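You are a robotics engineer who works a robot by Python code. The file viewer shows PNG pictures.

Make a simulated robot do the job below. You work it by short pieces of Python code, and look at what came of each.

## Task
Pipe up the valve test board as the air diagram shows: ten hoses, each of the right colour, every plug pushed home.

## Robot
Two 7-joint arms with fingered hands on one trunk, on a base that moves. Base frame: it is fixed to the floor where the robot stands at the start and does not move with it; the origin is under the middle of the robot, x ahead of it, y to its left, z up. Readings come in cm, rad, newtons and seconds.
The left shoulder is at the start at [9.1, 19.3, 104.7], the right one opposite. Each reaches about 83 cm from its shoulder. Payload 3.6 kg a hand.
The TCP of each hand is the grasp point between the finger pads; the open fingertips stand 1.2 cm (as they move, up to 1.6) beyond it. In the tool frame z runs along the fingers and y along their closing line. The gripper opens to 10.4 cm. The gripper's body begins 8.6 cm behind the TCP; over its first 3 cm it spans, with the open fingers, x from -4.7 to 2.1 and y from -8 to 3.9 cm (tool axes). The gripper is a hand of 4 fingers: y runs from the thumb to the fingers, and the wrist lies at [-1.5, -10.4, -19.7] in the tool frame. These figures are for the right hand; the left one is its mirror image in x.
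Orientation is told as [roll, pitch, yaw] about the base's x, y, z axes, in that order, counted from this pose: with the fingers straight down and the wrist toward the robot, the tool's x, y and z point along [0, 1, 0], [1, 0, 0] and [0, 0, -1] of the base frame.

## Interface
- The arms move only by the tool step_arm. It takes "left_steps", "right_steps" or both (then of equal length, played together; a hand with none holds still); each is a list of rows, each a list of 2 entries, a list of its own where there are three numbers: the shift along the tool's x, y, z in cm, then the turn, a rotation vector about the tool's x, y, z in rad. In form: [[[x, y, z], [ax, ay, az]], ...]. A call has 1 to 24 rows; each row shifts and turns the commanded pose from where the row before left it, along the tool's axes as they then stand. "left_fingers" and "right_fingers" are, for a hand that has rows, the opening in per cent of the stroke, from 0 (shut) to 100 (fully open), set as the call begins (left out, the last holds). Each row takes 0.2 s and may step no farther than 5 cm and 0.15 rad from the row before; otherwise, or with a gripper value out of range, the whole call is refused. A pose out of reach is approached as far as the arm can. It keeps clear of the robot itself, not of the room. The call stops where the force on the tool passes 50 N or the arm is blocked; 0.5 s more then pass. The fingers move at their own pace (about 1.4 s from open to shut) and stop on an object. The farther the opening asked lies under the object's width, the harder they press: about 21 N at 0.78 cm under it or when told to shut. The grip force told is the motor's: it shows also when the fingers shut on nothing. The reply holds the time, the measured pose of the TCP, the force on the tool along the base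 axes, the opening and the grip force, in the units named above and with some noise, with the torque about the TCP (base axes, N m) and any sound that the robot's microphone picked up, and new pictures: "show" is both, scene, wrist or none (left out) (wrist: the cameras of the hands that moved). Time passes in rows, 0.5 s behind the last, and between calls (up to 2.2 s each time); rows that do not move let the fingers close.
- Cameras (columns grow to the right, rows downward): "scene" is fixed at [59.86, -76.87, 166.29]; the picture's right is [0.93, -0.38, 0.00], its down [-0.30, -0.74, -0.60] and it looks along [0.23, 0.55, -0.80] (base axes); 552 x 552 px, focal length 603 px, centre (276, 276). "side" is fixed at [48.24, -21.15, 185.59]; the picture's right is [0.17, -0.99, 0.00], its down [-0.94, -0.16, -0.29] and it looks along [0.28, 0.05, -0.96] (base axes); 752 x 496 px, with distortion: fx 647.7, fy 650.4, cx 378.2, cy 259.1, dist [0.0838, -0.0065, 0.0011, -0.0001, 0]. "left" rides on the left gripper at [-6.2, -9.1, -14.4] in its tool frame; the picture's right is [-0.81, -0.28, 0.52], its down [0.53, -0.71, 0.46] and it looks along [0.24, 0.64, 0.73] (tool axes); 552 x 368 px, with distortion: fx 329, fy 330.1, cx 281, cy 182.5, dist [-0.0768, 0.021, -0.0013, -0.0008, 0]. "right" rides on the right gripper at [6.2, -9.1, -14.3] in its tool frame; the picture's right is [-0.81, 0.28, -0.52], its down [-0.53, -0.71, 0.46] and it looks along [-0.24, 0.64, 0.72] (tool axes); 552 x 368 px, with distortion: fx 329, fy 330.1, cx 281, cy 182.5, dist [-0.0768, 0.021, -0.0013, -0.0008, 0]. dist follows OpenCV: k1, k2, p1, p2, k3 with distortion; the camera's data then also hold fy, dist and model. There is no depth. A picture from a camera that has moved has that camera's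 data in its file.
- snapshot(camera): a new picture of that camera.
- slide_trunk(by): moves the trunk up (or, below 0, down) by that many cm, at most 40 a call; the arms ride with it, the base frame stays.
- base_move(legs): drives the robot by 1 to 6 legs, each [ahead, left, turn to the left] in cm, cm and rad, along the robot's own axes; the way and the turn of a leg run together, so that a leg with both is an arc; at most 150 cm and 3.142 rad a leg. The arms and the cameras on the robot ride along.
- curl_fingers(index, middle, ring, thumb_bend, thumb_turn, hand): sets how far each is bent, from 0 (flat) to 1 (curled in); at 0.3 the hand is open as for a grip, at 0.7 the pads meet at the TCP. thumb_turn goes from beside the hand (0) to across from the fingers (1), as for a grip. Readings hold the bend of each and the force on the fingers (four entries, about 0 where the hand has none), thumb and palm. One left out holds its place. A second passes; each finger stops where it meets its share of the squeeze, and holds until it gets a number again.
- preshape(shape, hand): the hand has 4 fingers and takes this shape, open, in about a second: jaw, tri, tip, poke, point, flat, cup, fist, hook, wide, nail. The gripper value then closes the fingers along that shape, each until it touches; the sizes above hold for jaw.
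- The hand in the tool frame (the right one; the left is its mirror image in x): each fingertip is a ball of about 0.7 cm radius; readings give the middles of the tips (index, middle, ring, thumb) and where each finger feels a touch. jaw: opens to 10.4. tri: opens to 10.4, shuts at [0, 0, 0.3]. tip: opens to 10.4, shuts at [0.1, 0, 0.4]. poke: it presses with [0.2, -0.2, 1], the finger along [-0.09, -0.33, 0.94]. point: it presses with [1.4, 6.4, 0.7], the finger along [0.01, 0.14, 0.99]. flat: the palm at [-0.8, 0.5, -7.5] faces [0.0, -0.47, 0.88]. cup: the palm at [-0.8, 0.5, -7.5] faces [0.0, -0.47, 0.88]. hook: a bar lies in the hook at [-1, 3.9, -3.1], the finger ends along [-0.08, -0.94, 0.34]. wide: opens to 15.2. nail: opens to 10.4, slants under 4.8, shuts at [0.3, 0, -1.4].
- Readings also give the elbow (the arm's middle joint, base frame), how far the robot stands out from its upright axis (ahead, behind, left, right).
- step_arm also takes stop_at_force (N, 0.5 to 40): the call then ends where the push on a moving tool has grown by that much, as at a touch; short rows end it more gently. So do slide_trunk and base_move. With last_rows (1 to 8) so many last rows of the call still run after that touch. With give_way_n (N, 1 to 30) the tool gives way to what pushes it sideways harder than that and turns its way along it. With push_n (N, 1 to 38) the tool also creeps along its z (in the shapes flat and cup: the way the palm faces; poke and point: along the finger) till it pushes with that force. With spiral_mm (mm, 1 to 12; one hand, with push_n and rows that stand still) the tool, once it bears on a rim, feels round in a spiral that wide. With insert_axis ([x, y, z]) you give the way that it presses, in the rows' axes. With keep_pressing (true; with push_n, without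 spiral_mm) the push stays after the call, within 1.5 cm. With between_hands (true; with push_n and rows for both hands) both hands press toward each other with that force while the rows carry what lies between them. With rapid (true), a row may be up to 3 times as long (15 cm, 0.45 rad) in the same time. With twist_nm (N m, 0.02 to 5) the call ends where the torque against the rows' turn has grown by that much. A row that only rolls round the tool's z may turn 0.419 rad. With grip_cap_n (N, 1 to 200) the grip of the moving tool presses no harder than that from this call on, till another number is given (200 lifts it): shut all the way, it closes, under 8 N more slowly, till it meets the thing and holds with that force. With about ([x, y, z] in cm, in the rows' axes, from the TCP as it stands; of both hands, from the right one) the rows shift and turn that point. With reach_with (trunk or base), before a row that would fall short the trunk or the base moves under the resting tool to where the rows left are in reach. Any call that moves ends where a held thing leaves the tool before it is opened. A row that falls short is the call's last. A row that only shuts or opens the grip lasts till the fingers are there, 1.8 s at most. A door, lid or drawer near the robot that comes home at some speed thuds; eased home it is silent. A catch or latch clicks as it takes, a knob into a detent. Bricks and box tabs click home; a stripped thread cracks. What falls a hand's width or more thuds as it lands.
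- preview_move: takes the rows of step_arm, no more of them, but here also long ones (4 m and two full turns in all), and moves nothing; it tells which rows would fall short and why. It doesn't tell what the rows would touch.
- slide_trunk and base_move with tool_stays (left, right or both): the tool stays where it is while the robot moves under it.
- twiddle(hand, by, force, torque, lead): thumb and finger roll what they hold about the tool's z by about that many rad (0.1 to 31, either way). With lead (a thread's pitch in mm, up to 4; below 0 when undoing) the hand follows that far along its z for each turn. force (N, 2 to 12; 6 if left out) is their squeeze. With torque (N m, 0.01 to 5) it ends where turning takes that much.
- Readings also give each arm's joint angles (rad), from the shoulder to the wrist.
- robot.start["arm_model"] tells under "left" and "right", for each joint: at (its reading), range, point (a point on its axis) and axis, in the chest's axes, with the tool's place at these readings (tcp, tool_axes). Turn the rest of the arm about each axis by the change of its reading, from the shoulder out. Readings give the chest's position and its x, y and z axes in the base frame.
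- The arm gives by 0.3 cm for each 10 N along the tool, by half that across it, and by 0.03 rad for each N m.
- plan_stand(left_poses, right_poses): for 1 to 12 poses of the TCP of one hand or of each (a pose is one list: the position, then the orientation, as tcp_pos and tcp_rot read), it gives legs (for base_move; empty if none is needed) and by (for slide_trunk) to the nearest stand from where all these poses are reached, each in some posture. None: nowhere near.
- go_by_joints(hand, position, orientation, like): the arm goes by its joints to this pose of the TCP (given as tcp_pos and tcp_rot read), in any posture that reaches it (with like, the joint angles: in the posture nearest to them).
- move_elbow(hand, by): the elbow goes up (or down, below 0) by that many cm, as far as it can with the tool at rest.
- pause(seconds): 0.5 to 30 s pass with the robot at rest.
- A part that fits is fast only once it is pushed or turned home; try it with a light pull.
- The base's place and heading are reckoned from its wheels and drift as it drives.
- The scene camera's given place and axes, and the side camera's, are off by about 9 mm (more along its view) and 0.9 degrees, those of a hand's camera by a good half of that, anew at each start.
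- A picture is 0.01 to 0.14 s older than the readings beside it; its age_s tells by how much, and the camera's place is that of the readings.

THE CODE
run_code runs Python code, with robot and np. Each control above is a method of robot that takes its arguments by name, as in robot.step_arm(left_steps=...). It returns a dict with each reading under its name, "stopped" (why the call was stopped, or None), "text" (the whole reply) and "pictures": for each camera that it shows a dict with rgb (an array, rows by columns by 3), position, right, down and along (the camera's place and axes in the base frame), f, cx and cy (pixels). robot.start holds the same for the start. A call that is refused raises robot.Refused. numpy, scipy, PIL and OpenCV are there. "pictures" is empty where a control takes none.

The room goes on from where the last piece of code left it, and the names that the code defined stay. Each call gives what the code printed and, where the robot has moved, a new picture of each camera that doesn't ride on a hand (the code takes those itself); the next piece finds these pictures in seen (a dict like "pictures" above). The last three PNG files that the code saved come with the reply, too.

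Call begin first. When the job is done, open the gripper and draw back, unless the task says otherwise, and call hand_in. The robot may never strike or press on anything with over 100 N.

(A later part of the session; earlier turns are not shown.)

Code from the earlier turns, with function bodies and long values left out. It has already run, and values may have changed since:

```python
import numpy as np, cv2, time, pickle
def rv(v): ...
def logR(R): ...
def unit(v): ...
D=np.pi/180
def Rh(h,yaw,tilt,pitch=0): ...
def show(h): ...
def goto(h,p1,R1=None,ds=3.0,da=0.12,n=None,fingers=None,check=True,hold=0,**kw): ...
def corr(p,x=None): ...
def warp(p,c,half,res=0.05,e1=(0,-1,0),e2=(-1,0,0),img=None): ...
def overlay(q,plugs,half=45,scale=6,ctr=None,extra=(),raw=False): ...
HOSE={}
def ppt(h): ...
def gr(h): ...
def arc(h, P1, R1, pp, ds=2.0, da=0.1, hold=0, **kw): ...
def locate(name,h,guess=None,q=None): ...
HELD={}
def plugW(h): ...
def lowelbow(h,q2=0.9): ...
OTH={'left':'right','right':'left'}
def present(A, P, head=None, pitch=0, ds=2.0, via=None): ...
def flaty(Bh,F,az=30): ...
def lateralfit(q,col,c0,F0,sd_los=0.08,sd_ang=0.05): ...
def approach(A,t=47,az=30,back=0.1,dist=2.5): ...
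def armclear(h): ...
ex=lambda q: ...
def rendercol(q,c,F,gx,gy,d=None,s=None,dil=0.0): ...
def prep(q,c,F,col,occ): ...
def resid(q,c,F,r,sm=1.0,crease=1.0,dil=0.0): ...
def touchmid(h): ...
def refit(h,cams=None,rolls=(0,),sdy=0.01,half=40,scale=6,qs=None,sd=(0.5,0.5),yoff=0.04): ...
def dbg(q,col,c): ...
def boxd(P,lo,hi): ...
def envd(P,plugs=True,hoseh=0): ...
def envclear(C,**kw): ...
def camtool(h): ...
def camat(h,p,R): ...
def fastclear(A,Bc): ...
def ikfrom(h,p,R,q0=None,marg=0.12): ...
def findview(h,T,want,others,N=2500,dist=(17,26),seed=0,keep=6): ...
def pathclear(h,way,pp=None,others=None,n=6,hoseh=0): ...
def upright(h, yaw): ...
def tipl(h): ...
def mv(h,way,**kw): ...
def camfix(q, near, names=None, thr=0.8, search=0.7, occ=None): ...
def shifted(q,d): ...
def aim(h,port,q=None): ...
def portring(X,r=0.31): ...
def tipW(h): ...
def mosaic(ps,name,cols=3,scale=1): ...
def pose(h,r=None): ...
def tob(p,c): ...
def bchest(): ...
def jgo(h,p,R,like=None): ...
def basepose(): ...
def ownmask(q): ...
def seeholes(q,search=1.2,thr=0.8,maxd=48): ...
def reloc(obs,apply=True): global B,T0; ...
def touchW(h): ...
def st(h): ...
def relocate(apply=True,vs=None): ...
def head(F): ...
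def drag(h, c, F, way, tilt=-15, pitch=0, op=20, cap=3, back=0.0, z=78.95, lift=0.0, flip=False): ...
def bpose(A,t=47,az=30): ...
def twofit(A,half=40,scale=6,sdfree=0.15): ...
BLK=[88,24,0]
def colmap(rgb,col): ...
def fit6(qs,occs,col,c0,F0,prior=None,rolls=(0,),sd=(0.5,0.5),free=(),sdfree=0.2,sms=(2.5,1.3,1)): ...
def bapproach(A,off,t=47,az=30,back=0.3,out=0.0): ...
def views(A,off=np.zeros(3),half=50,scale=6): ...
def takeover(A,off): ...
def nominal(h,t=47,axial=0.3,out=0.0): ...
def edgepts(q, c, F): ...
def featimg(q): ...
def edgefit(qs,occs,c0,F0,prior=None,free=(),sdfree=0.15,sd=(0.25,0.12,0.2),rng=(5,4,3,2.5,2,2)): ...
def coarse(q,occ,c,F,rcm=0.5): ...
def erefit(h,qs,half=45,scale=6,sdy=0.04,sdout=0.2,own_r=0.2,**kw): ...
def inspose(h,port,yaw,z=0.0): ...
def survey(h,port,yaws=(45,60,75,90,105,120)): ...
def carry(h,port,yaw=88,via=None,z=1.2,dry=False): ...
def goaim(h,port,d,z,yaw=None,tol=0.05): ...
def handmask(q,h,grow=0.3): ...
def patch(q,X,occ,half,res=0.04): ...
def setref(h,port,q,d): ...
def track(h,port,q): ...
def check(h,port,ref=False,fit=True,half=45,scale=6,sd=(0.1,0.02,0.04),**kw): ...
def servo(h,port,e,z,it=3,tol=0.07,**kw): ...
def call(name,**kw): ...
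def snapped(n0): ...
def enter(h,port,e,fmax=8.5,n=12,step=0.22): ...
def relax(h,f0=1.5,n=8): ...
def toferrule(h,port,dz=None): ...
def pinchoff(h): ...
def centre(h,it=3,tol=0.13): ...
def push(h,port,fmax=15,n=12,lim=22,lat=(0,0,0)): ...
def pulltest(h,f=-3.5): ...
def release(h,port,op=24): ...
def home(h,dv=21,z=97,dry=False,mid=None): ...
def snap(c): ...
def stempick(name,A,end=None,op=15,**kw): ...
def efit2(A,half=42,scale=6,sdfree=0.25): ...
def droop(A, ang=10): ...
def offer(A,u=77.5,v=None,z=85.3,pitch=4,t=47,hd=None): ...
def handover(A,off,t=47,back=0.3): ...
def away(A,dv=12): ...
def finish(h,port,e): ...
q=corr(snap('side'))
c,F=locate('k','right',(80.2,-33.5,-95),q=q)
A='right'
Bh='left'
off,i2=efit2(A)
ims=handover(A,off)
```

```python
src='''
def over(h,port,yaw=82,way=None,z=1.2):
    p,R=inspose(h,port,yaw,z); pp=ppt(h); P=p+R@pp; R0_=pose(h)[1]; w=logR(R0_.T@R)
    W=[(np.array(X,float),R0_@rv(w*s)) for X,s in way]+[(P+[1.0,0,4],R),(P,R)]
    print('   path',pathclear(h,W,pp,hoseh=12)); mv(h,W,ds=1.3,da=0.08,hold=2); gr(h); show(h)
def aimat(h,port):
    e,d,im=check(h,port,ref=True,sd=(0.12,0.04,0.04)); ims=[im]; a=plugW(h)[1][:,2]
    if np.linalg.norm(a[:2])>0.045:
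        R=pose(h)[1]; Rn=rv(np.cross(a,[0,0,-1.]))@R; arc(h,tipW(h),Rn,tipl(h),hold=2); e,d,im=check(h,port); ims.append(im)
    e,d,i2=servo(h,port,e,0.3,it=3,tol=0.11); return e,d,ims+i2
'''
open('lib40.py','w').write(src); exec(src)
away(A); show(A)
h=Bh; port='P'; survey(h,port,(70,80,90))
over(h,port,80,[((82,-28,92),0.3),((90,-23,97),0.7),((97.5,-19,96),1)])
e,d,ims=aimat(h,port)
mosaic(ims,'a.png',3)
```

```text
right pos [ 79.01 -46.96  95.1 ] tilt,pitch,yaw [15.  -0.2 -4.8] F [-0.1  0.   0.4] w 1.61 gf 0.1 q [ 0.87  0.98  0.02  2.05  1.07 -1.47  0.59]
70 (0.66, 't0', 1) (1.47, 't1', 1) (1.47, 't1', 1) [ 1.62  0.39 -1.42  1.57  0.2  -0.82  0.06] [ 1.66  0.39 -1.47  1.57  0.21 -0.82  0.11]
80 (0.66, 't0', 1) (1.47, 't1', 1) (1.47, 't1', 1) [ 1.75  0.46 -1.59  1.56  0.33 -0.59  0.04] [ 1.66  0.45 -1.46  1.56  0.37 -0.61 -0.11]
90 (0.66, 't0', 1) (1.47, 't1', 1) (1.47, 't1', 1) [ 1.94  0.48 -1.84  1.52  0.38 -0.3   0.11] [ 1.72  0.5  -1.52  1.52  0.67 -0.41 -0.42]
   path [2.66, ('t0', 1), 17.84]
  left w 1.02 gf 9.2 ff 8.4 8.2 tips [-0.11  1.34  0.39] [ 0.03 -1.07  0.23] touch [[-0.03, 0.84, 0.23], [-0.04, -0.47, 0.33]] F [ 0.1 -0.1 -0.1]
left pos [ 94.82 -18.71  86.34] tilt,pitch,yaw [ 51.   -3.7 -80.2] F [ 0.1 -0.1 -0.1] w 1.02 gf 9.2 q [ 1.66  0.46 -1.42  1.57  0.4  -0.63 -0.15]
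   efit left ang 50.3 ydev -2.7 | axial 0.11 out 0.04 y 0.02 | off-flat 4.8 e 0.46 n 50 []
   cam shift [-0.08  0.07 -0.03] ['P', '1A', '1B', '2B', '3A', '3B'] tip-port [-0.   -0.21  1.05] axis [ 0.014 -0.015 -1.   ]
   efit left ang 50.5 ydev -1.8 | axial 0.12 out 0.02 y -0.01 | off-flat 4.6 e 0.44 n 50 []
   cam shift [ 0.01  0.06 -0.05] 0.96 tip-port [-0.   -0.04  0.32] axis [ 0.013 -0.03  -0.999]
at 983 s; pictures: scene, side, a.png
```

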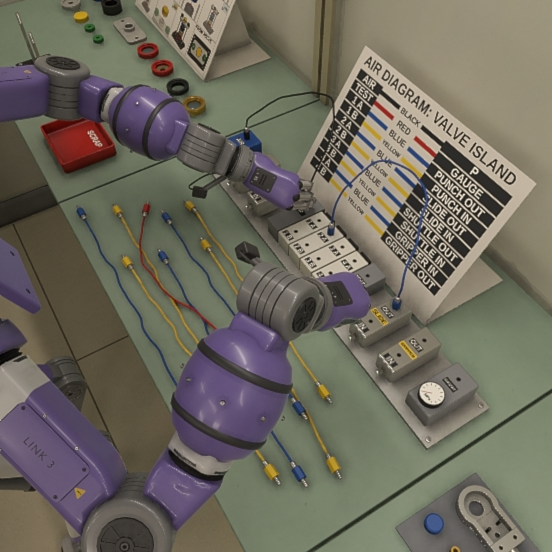

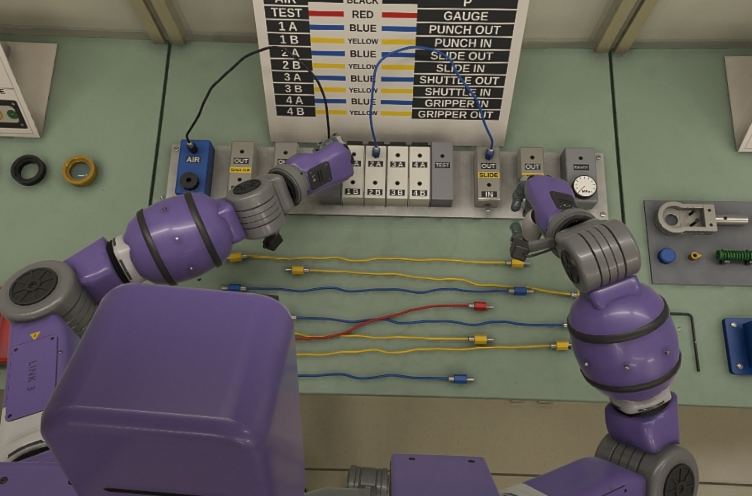

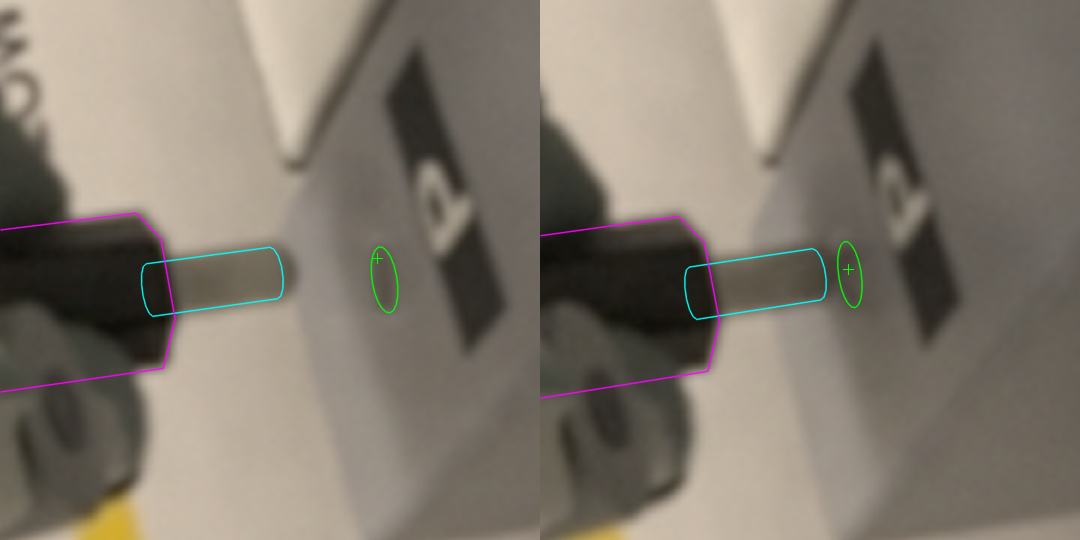

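```python
ok,ims=finish(h,port,e); print(ok)
if ok: ims.append(release(h,port))
mosaic(ims,'a.png',3)
```

```text
tip [ 0.06 -0.04  0.08] F [0.3 0.  0. ] w 0.96 0.96
   tip [ 0.02 -0.05 -0.02] F [0.  0.  0.1] w 0.96 0.95
   tip [ 0.08 -0.08 -0.25] F [-0.1  0.5  2. ] w 0.96 0.94
   tip [ 0.03 -0.03 -0.36] F [-0.  -0.5  3. ] w 0.96 0.94
   tip [ 0.1  -0.07 -0.63] F [-0.3 -0.2  3.3] w 0.96 0.94
   tip [ 0.1  -0.12 -0.72] F [-0.  -0.1  5.3] w 0.96 0.95
   tip [ 0.09 -0.1  -0.8 ] F [-0.3  0.2  7.8] w 0.96 0.95
   tip [ 0.05 -0.1  -0.88] F [-0.3 -0.4  9.9] w 0.95 0.94
   pp [ 94.78 -18.58  85.61] F [ 0. -1.  1.] w 0.16 ff 6.2 3.3 touch [ 95.01 -19.12  85.28] [ 94.92 -18.18  85.42]
   pinch off [ 0.17  0.03 -0.  ] span 0.95
   pp [ 94.94 -18.54  85.58] F [-0.  -0.3  0.3] w 0.48 ff 3.9 3.1 touch [ 95.03 -19.11  85.24] [ 94.9  -18.06  85.54]
   pinch off [ 0.02  0.   -0.  ] span 1.10
   pp [ 94.91 -18.67  85.54] F [ 0.1 -0.2  3.7] w 0.23 ff 8.9 8.3 touch [ 95.08 -19.18  85.4 ] [ 94.89 -18.12  85.41]
   pp [ 94.98 -18.7   85.42] F [-0.5 -0.5  7.2] w 0.2 ff 10.7 9.0 touch [ 95.13 -19.27  85.16] [ 94.87 -18.17  85.22]
   pp [ 94.94 -18.74  85.34] F [-0.5 -0.5 10.9] w 0.19 ff 12.1 10.1 touch [ 95.01 -19.31  85.06] [ 94.82 -18.23  85.16]
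  [ heard: snap ]
   pp [ 95.03 -18.65  84.99] F [-0.4 -0.3  9.5] w 0.15 ff 11.3 10.6 touch [ 95.12 -19.14  84.75] [ 95.   -18.09  84.87]
   pp [ 95.04 -18.66  84.94] F [-0.9 -0.2 13.3] w 0.29 ff 13.0 11.6 touch [ 95.21 -19.26  84.63] [ 94.95 -18.09  84.79]
True
   pull [-0.4 -1.7 -2.6] rise 0.85
left pos [ 88.11 -19.39  93.12] tilt,pitch,yaw [ 51.5  -4.2 -80.2] F [0.  0.  0.7] w 2.72 gf 0.1 q [ 1.71  0.54 -1.39  1.94  0.39 -0.92 -0.06]
at 1031 s; pictures: scene, side, a.png
```

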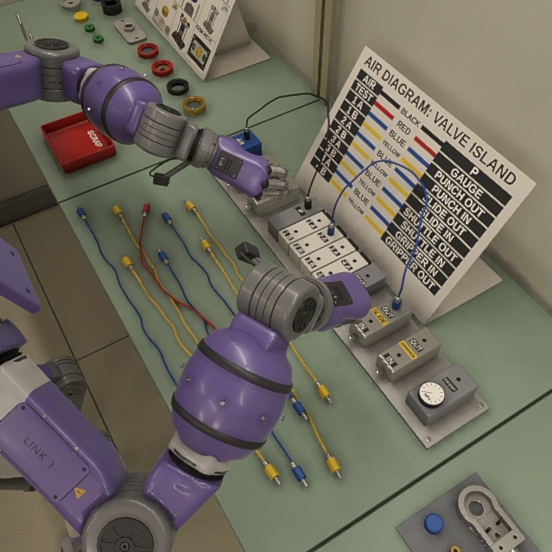

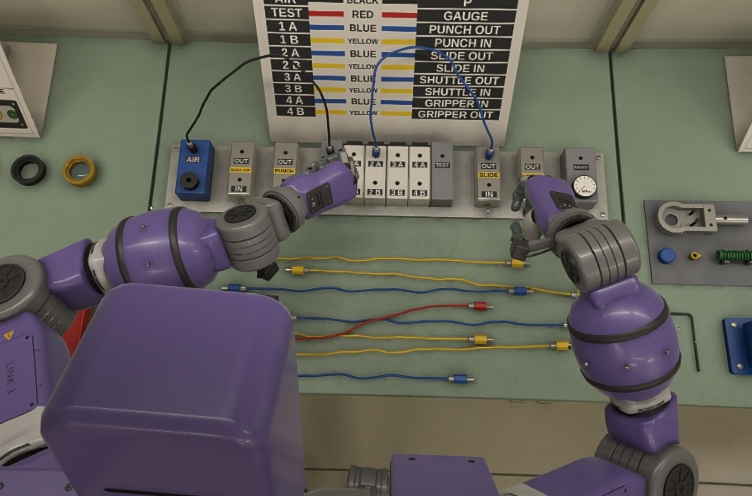

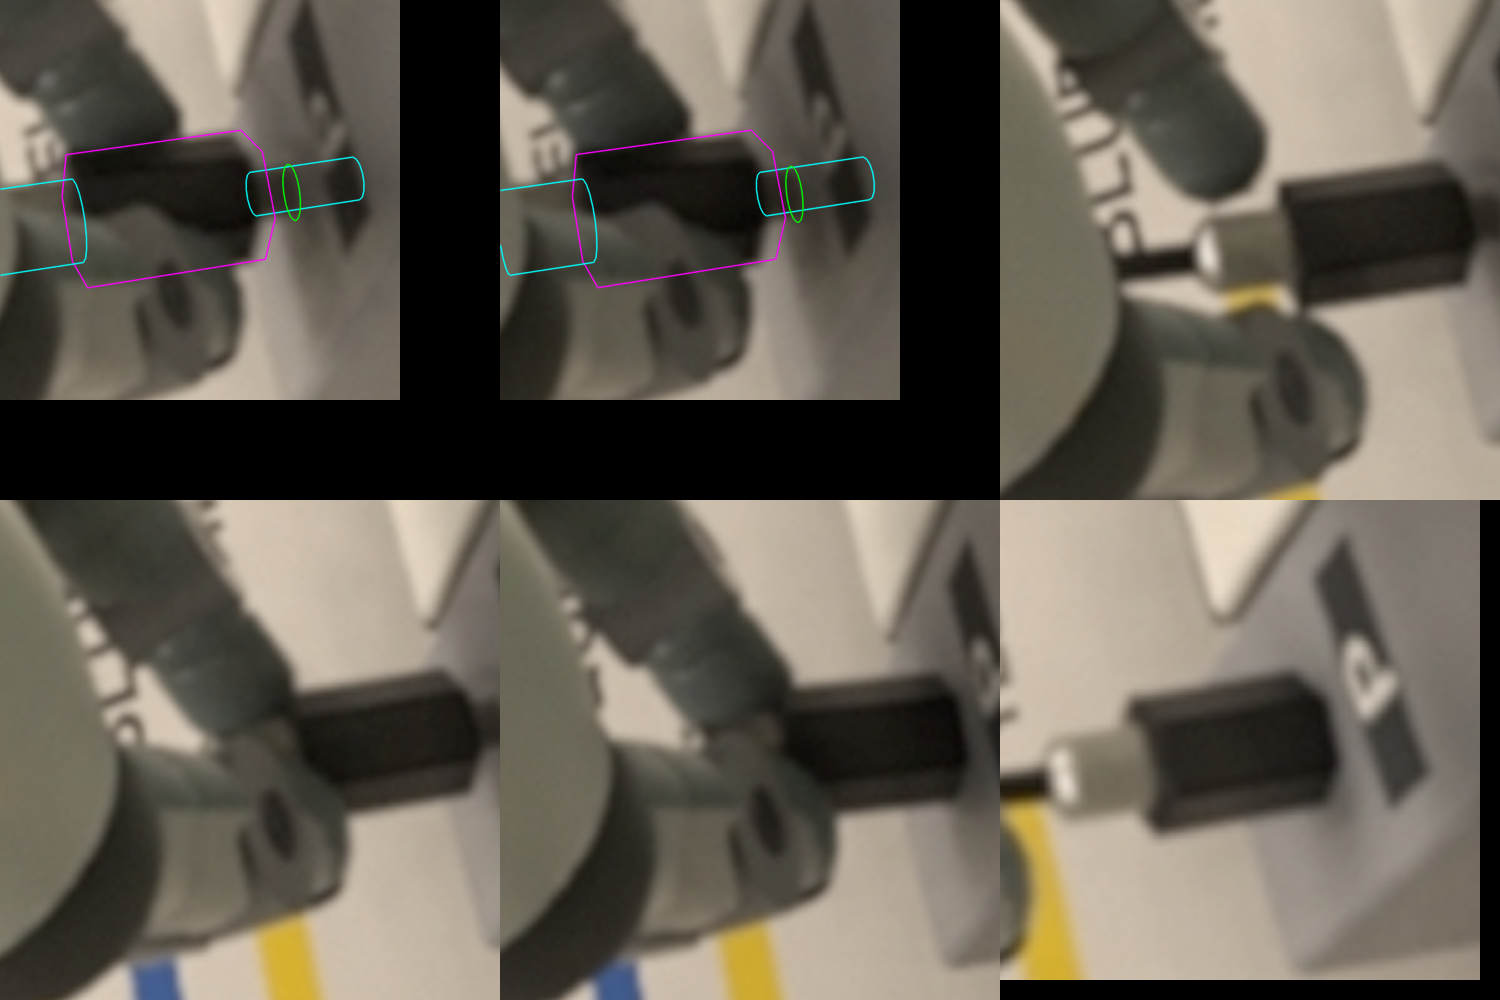

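```python
src='''
def lookat(h,u,v,dist=24,yaw=0,tilt=10,pitch=0,px=None):
    R=Rh(h,yaw,tilt,pitch); o,M,_=camtool(h); px=px or (170 if h=='right' else 382)
    d=R@M@unit([(px-281)/329,0.1,1]); p=np.array([u,v,78.6])-d*dist-R@o
    if p[2]<86: p=p-d*(86-p[2])/-d[2]
    goto(h,p,R,hold=1); return corr(snap(h))
def ortho(q,c,half=(14,11),res=0.04):
    w,_,_=warp(q,(c[0],c[1],78.64),half,res); w=w.copy()
    for u in range(int(c[0]-half[1])//5*5+5,int(c[0]+half[1])+1,5):
        y=int((c[0]+half[1]-u)/res); cv2.putText(w,str(u),(2,y+4),0,0.4,(255,255,255),1); cv2.line(w,(25,y),(32,y),(255,255,255))
    for v in range(int(c[1]-half[0])//5*5+5,int(c[1]+half[0])+1,5):
        x=int((c[1]+half[0]-v)/res); cv2.putText(w,str(v),(x-10,12),0,0.4,(255,255,255),1); cv2.line(w,(x,15),(x,22),(255,255,255))
    return w
'''
open('lib41.py','w').write(src); exec(src)
home('left',dv=20,z=94,mid=(84,-8,96))
q=lookat('left',69,-2,dist=28); show('left'); print(armclear('left'))
c,F=locate('b2','left',q=q); locate('r','left',(69.2,1.1,55),q=q); locate('y1','left',q=q)
mosaic([ortho(q,(69,-2),(15,13)),overlay(q,[(c,F)],50,6)],'a.png')
```

```text
left pos [80.06  4.7  94.35] tilt,pitch,yaw [-14.8   0.2   0.1] F [-0.4  0.5 -0.1] w 2.72 gf 0.0 q [ 1.14  0.92 -0.39  2.15  0.96 -1.48  0.84]
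Traceback (most recent call last):
  File "code118", line 17, in <module>
    q=lookat('left',69,-2,dist=28); show('left'); print(armclear('left'))
RuntimeError: left hand would fall short: row 5, 6 (row 5: joint 4 at its end (1 is at the shoulder); short by 2.8 cm and 0.017 rad; the last pose is in reach with the trunk moved by 10.0 cm; with reach_with the robot looks for a place from which the rows are in reach)
left fingertips at the last pose, as now bent (base frame): [[65.7, 13.7, 88.0], [63.1, 15.1, 93.0], [62.6, 16.8, 93.4], [61.7, 13.2, 88.2]]
at 1036 s; pictures: scene, side
```

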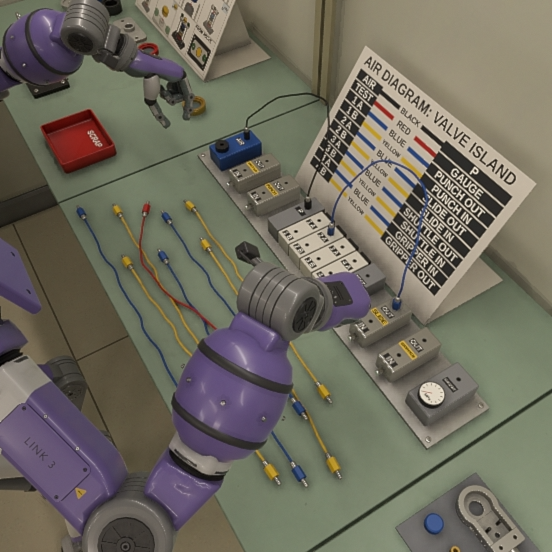

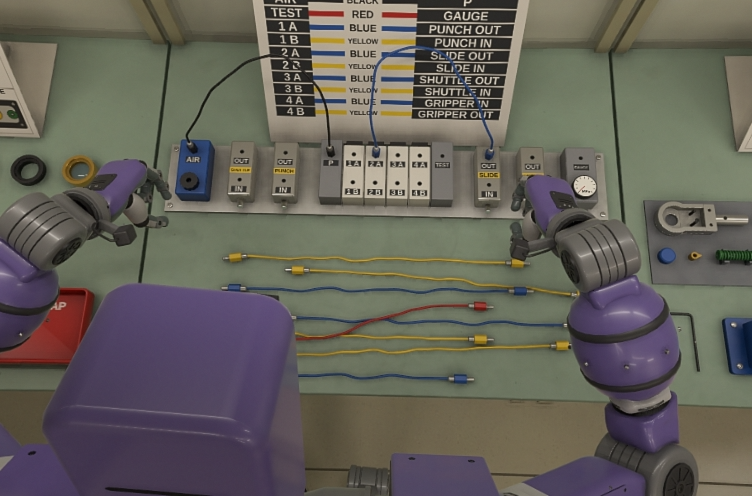

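```python
c,F=HOSE['b2']['left']; print(c,head(F))
ims=drag('left',c,F,[(73.0,0,85),(75.5,5,85)],pitch=0,op=17,tilt=-15,back=0.0)
goto('left',[80,15,88],Rh('left',0,10,0)); show('left')
q=corr(snap('side')); c,F=locate('b2','left',(75.5,5,85),q=q); ims+=[overlay(q,[(c,F)],40,6)]
mosaic(ims,'a.png',3)
```

```text
[71.748 -3.125 78.66 ] 90.71451865696274
   clearance (0.58, 't0', 0)
  goto left off by 0.32 cm 0.006 rad
   tips z [79.06 79.27]
  left w 0.52 gf 2.4 ff 4.2 4.2 tips [-0.02  1.07  0.42] [ 0.   -1.22  0.32] touch [[-0.1, 0.65, 0.72], [-0.07, -0.66, 0.66]] F [-0.  -0.1  1.1]
  left w 0.35 gf 2.4 ff 4.1 4.0 tips [-0.04  0.98  0.46] [-0.06 -1.16  0.26] touch [[-0.22, 0.65, 0.74], [-0.16, -0.58, 0.57]] F [-0.3  0.5  2.4]
  goto left off by 0.31 cm 0.008 rad
left pos [79.96 14.72 88.12] tilt,pitch,yaw [-10.    0.2  -0.4] F [ 0.6 -0.6  0. ] w 1.7 gf 0.1 q [ 1.2   1.34 -0.78  2.    1.1  -0.95  0.74]
   b2 left [75.51  4.92 78.64] heading 84.7 e 0.14
at 1055 s; pictures: scene, side, a.png
```

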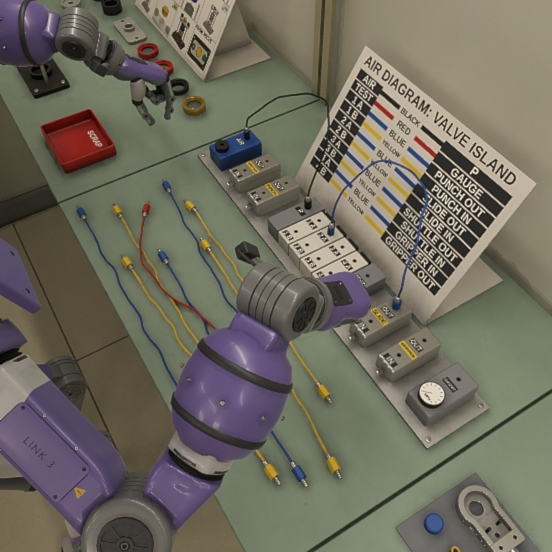

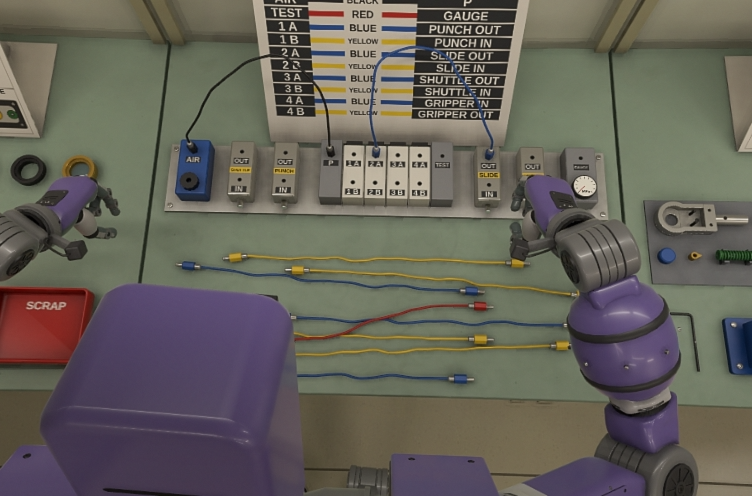

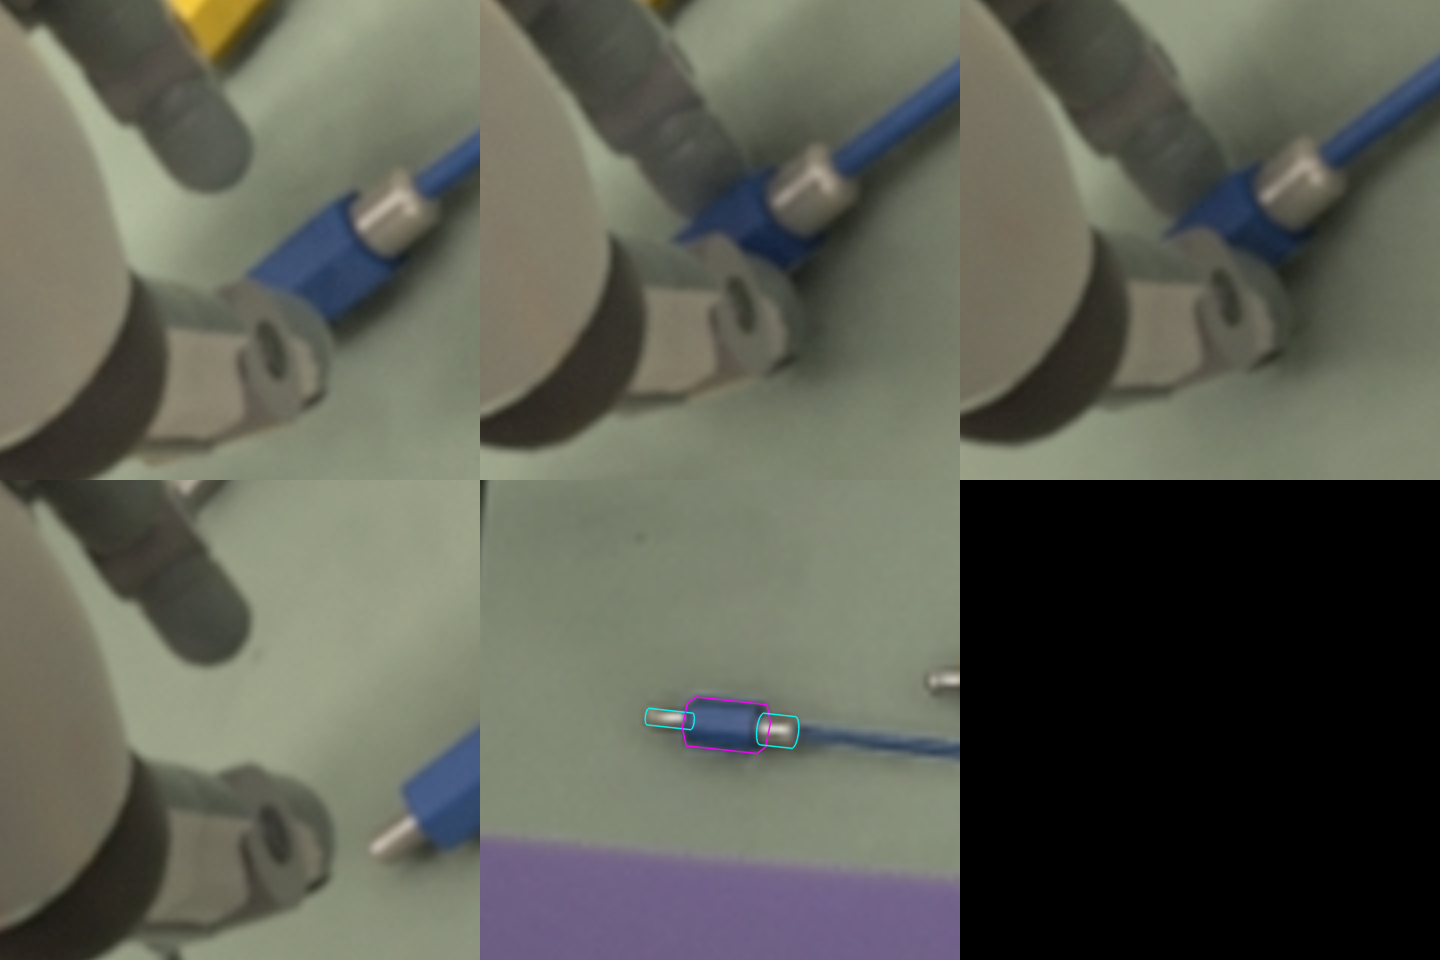

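```python
src='''
def handover(A,off,t=47,back=0.3):
    Bh=OTH[A]; P,R,pp=bapproach(A,off,t,back=back); ims=[]
    for i in range(2):
        off,i2=efit2(A); R2,c,a,n,y,azz=bpose(A,t); P2=c+off-back*a; e=P2-(pose(Bh)[0]+pose(Bh)[1]@pp); ang=np.linalg.norm(logR(R.T@R2))/D
        print('   B off',e.round(2),'ang %.1f'%ang)
        if np.linalg.norm(e)<0.16 or i==1: break
        if ang>6: R=R2
        arc(Bh,P2,R,pp,ds=0.4,da=0.06,hold=2)
    print('   armclear',armclear(Bh)); ims+=i2
    ims+=takeover(A,off); H=HELD[Bh]; a0=H['Fl'][:,2]; H['cl'],H['Fl']=nominal(Bh,np.arctan2(abs(a0[0]),a0[2])/D,back-0.1)
    qs=[corr(snap(x)) for x in(Bh,A)]; ims+=erefit(Bh,qs,own_r=0.3); return ims
'''
open('lib42.py','w').write(src); exec(src)
A='left'; Bh='right'; lowelbow(A)
ims=[stempick('b2',A)]
off,i2=offer(A,v=2); ims+=i2
mosaic(ims,'a.png',3)
```

```text
pick clearance (1.29, 'i1', 0)
   touch tips z [78.72 78.91] mid off [0.1  0.21 0.18] [[-0.56, 1.2, -0.63], None, None, None]
   shut tips z [78.79 78.76]
  left w 0.33 gf 5.0 ff 6.1 3.7 tips [-0.42  0.63 -1.53] [-0.29 -1.17 -1.51] touch [[-0.48, 0.34, -1.13], [-0.31, -0.49, -1.42]] F [-0.2 -0.2  2.6]
  left w 0.24 gf 5.1 ff 2.9 2.8 tips [-0.37  0.58 -1.42] [-0.29 -1.17 -1.51] touch [[-0.39, 0.1, -1.22], [-0.22, -0.54, -1.4]] F [ 0.1  0.4 -0.1]
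  left w 0.12 gf 7.6 ff 6.7 6.5 tips [-0.37  0.58 -1.42] [-0.31 -1.   -1.54] touch [[-0.37, 0.07, -1.32], [-0.35, -0.36, -1.37]] F [-0.2 -0.1 -0.1]
  left w 0.11 gf 8.0 ff 6.8 6.5 tips [-0.37  0.58 -1.42] [-0.31 -1.   -1.54] touch [[-0.39, 0.12, -1.25], [-0.29, -0.42, -1.48]] F [-0.  0.  0.]
   fit left ang -102.8 ydev 6.9 | axial -1.86 out -0.08 y -0.18 | off-flat -29.4 e 0.0044 [0.]
   B path [7.97, ('t0', 0), 4.81]
   armclear 4.2
   fit left ang -99.4 ydev 7.3 | axial -1.96 out -0.03 y -0.19 | off-flat -28.2 e 0.0164 pitch 3.7 B offset [-0.02 -0.09 -0.12] [0. 1.]
   efit left ang -101.5 ydev 3.0 | axial -1.89 out 0.17 y -0.02 | off-flat -28.7 e 0.32 n 136 pitch 5.9 head 87.2 B offset [ 0.   -0.06 -0.04]
at 1081 s; pictures: scene, side, a.png
```

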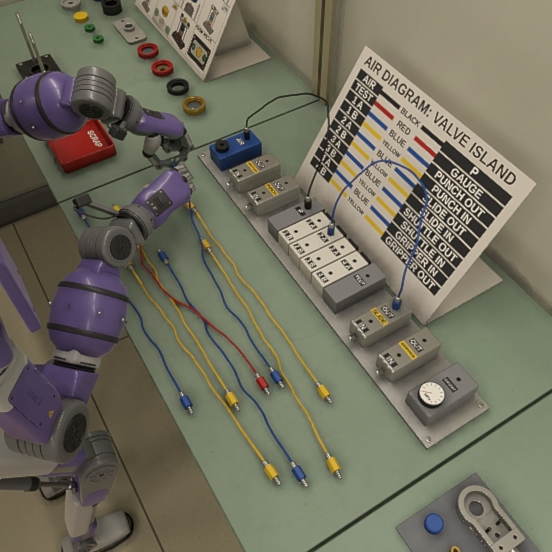

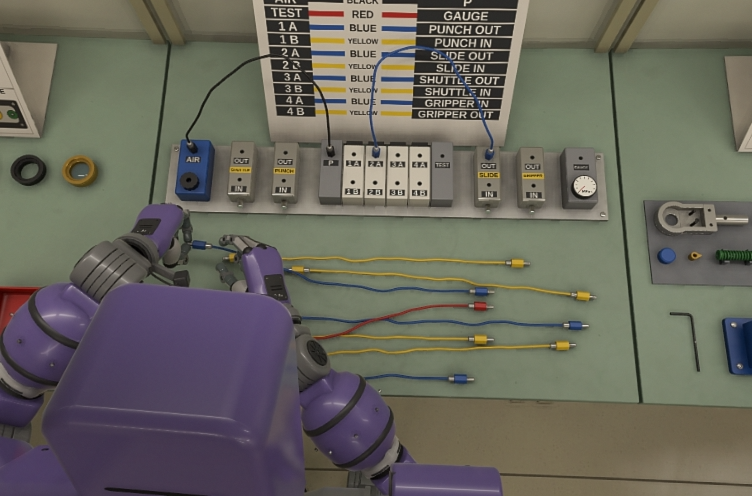

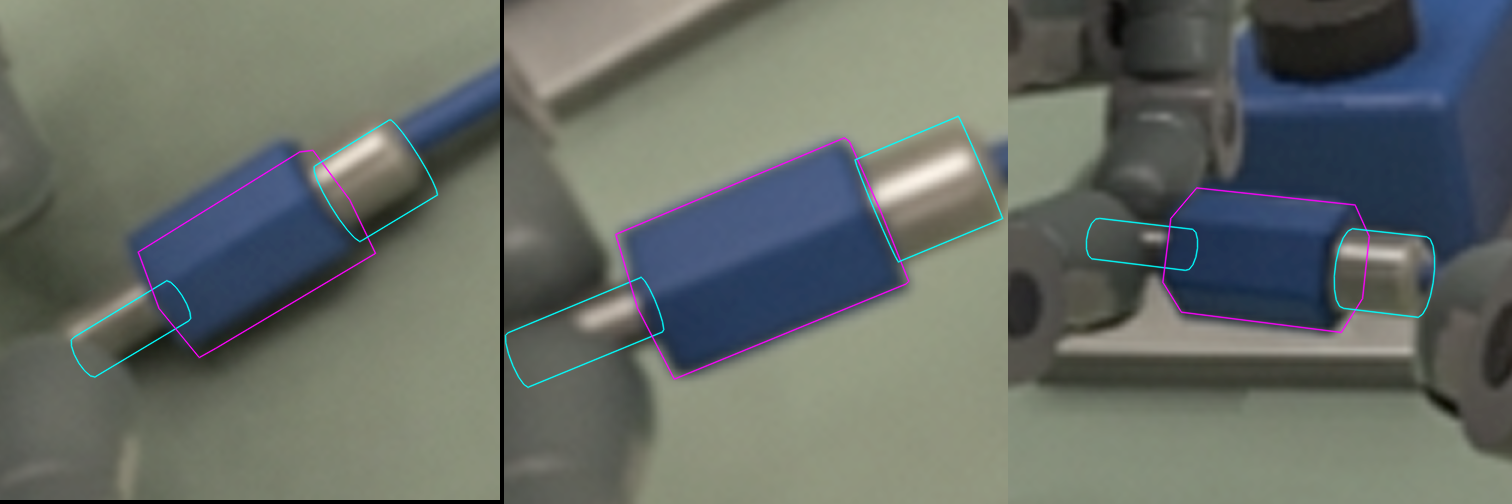

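```python
ims=handover(A,off); mosaic(ims,'b.png',3)
away(A); show(A)
h=Bh; port='SHo'; survey(h,port,(75,85,95))
p,R=inspose(h,port,85,1.2); pp=ppt(h); R0_=pose(h)[1]; w=logR(R0_.T@R)
W=[(np.array([83,2,92.]),R0_@rv(w*0.3)),(np.array([88,1,99.]),R0_@rv(w*0.6)),(np.array([90,0,104.]),R0_@rv(w*0.7))]
print(pathclear(h,W,pp)); mv(h,W,ds=1.3,da=0.08,hold=2); gr(h); show(h)
```

```text
az 31 clear (0.9, 'i0', 'i0') (5.27, 't0', 0)
   efit left ang -101.9 ydev 3.5 | axial -1.87 out 0.20 y -0.05 | off-flat -29.7 e 0.36 n 124 pitch 6.2 head 86.7 B offset [-0.02  0.05 -0.  ]
   B off [-0.    0.13 -0.1 ] ang 1.2
   efit left ang -101.8 ydev 3.6 | axial -1.86 out 0.23 y -0.04 | off-flat -29.8 e 0.36 n 125 pitch 6.1 head 86.5 B offset [-0.05  0.07 -0.05]
   B off [ 0.09  0.02 -0.04] ang 1.3
   armclear 1.8
  right w 0.59 gf 3.0 ff 4.5 3.7 tips [0.05 0.9  0.56] [-0.06 -1.46  0.4 ] touch [[0.11, 0.37, 0.54], [-0.11, -0.91, 0.28]] F [ 0.4 -0.5  0.2]
  left w 0.10 gf 8.0 ff 5.8 6.6 tips [-0.47  0.55 -1.38] [-0.39 -0.96 -1.45] touch [[-0.29, 0.04, -1.21], [-0.27, -0.53, -1.38]] F [-0.5  0.5 -0.2]
  right w 0.54 gf 9.5 ff 9.6 9.8 tips [0.05 0.9  0.56] [ 0.01 -1.33  0.34] touch [[0.15, 0.52, 0.47], [-0.04, -0.76, 0.33]] F [-0.5 -0.1  0.1]
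  right w 0.54 gf 9.0 ff 9.7 9.8 tips [0.05 0.9  0.56] [ 0.01 -1.33  0.34] touch [[0.08, 0.45, 0.51], [-0.04, -0.75, 0.32]] F [0.3 0.8 0.8]
   efit right ang 47.1 ydev -2.1 | axial 0.18 out -0.10 y 0.06 | off-flat -1.3 e 0.45 n 109 [array([0.23, 0.07, 0.14])]
left pos [78.96 18.02 94.92] tilt,pitch,yaw [-15.   -0.1   4.6] F [-0.   0.4 -0.6] w 1.71 gf 0.0 q [ 0.79  1.    0.14  2.01  1.1  -1.47  0.52]
75 (0.85, 't0', 1) (1.79, 't1', 1) (1.79, 't1', 1) [ 1.77  0.11 -1.56  1.31  0.4  -0.74  0.05] [ 1.73  0.11 -1.51  1.31  0.39 -0.76 -0.  ]
85 (0.85, 't0', 1) (1.79, 't1', 1) (1.79, 't1', 1) [ 1.91  0.16 -1.76  1.31  0.57 -0.5   0.03] [ 1.75  0.17 -1.52  1.31  0.59 -0.59 -0.25]
95 (0.85, 't0', 1) (1.79, 't1', 1) (1.79, 't1', 1) [ 2.1   0.13 -2.07  1.26  0.65 -0.17  0.14] [ 1.82  0.21 -1.6   1.26  0.97 -0.41 -0.61]
[6.82, ('t0', 0), 14.87]
  right w 0.58 gf 9.0 ff 9.3 9.7 tips [0.05 0.9  0.56] [ 0.04 -1.47  0.24] touch [[0.07, 0.47, 0.43], [0.15, -0.79, 0.27]] F [ 0.3  0.4 -0.1]
right pos [ 90.07   0.08 104.2 ] tilt,pitch,yaw [-27.6 -24.7  67.7] F [ 0.3  0.4 -0.1] w 0.58 gf 9.0 q [ 1.87  0.2  -1.2   1.61  0.68 -0.91  0.21]
at 1101 s; pictures: scene, side, b.png
```

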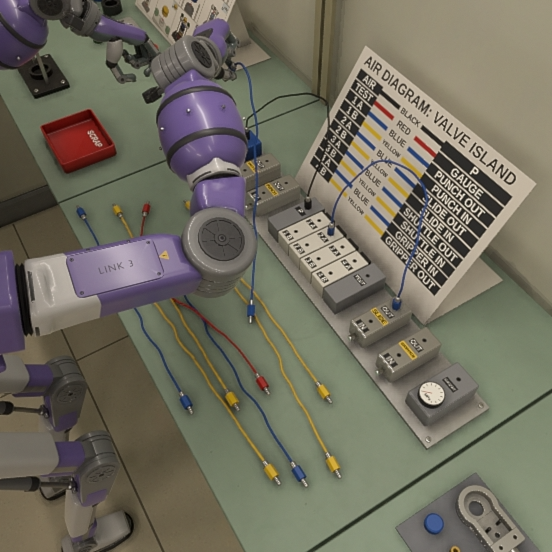

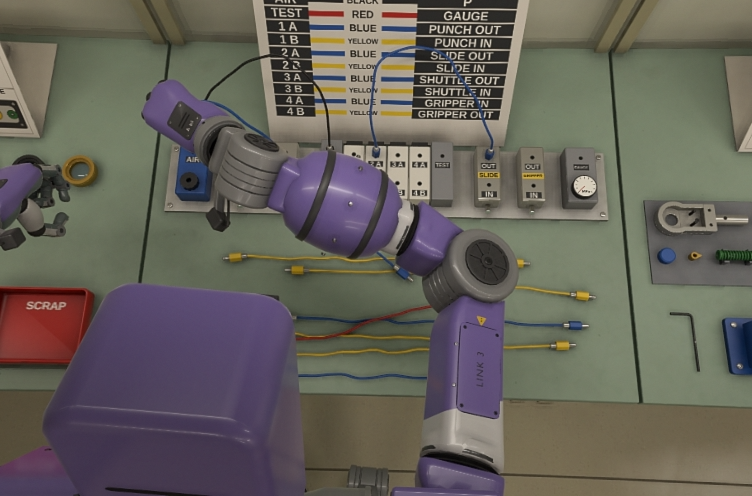

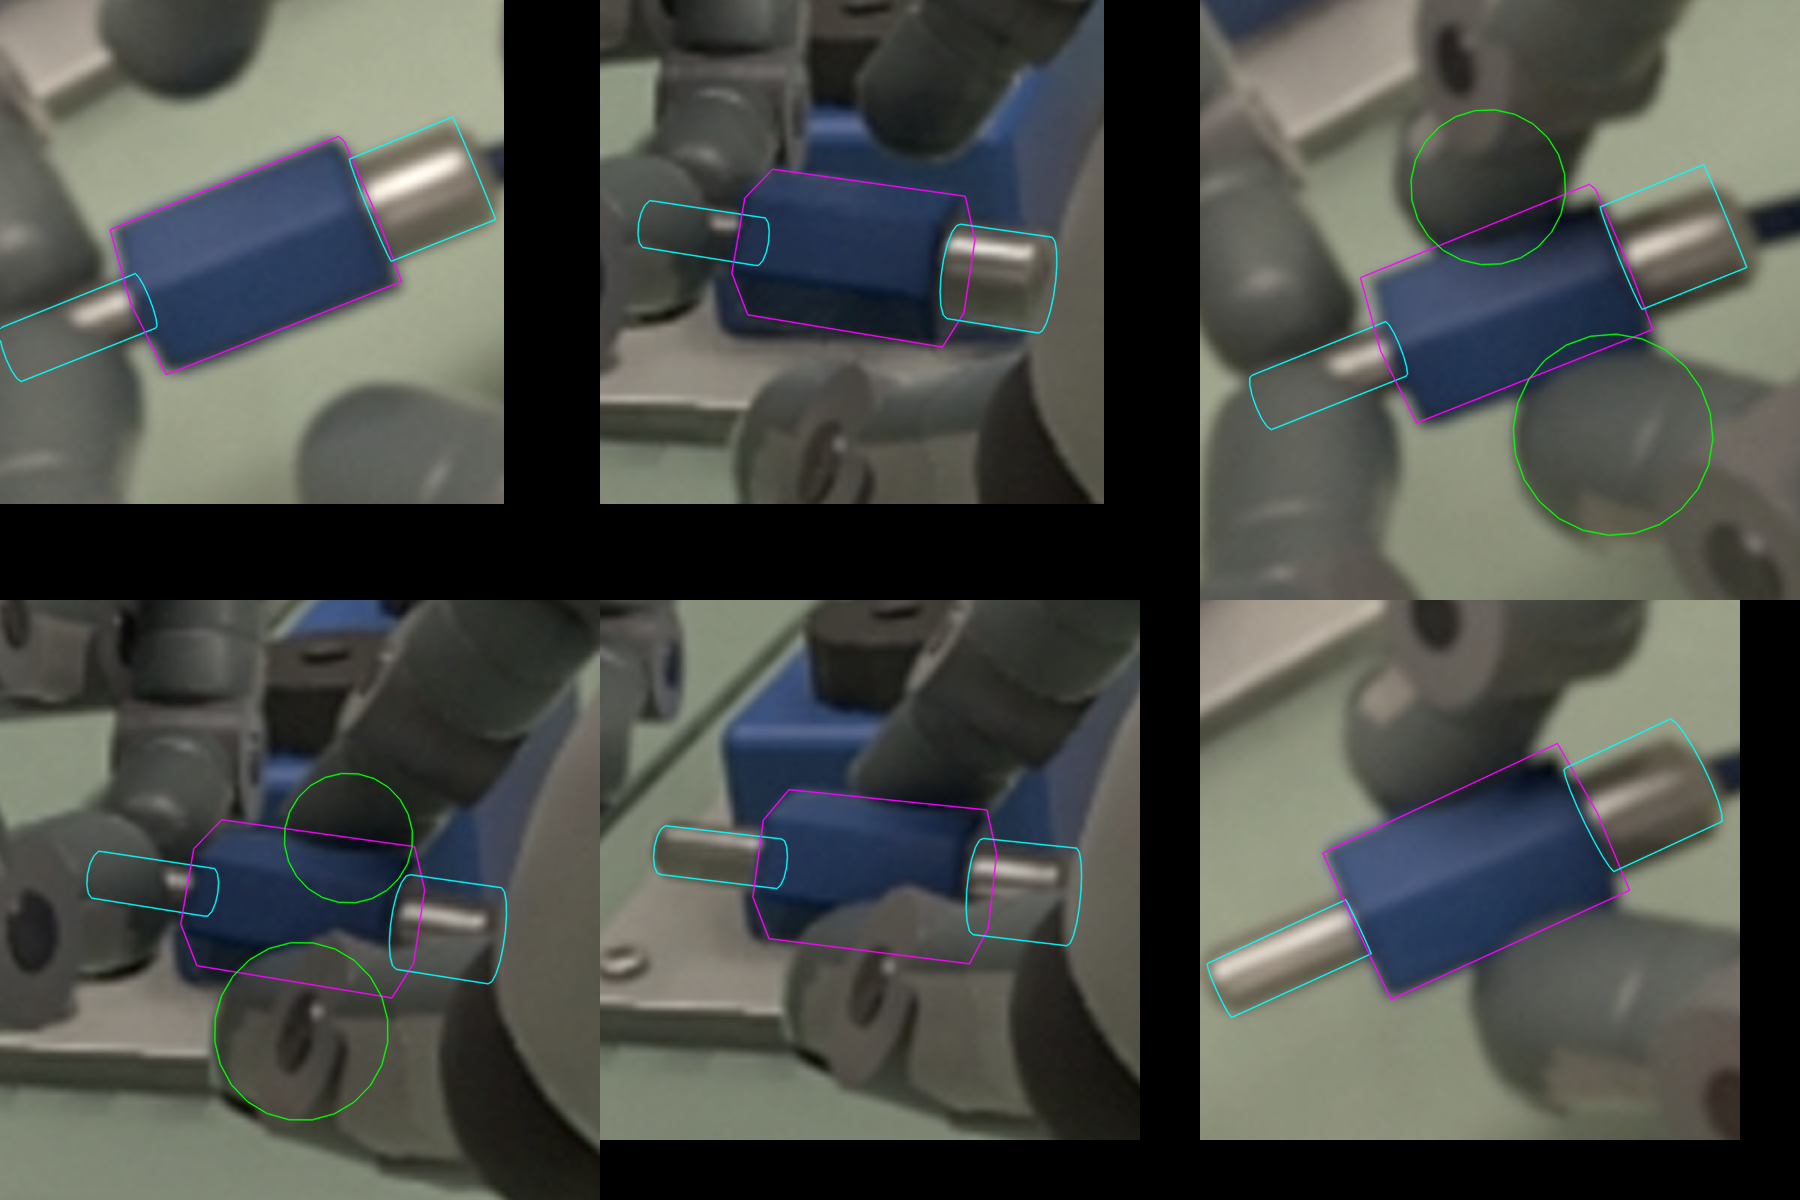

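```python
R1=pose(h)[1]
mv(h,[(np.array([94,0,110.5]),R1)],ds=0.8,hold=2); gr(h)
q=corr(snap('scene')); mosaic([ortho(q,(80,-25),(18,12))],'a.png')
```

```text
right w 0.44 gf 8.6 ff 9.2 9.2 tips [0.29 0.84 0.49] [ 0.02 -1.48  0.28] touch [[0.2, 0.37, 0.48], [0.02, -0.89, 0.35]] F [ 0.3  0.2 -0.5]
at 1104 s; pictures: scene, side, a.png
```

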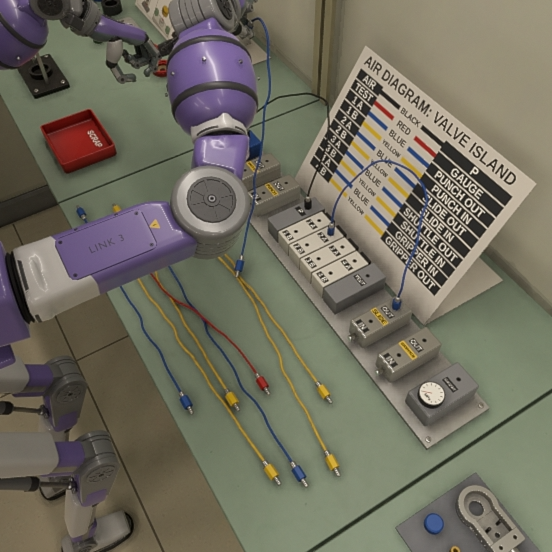

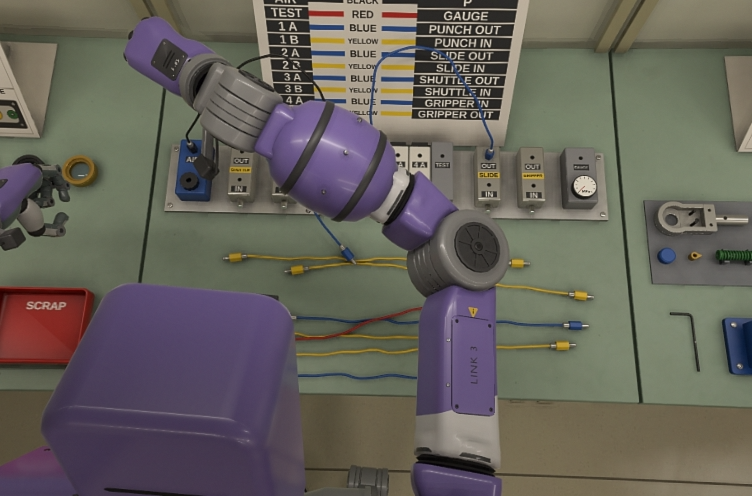

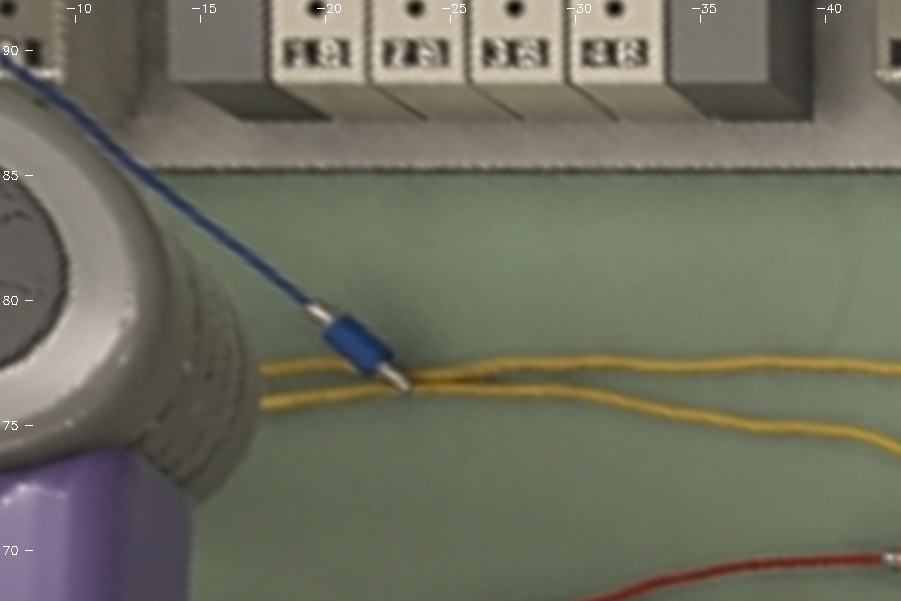

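```python
ims=erefit(h,[corr(snap(h))],sd=(0.2,0.15,0.2))
mosaic(ims,'a.png')
```

```text
efit right ang 51.4 ydev 1.0 | axial 0.25 out -0.08 y 0.07 | off-flat -4.4 e 0.59 n 56 []
at 1106 s; pictures: a.png
```

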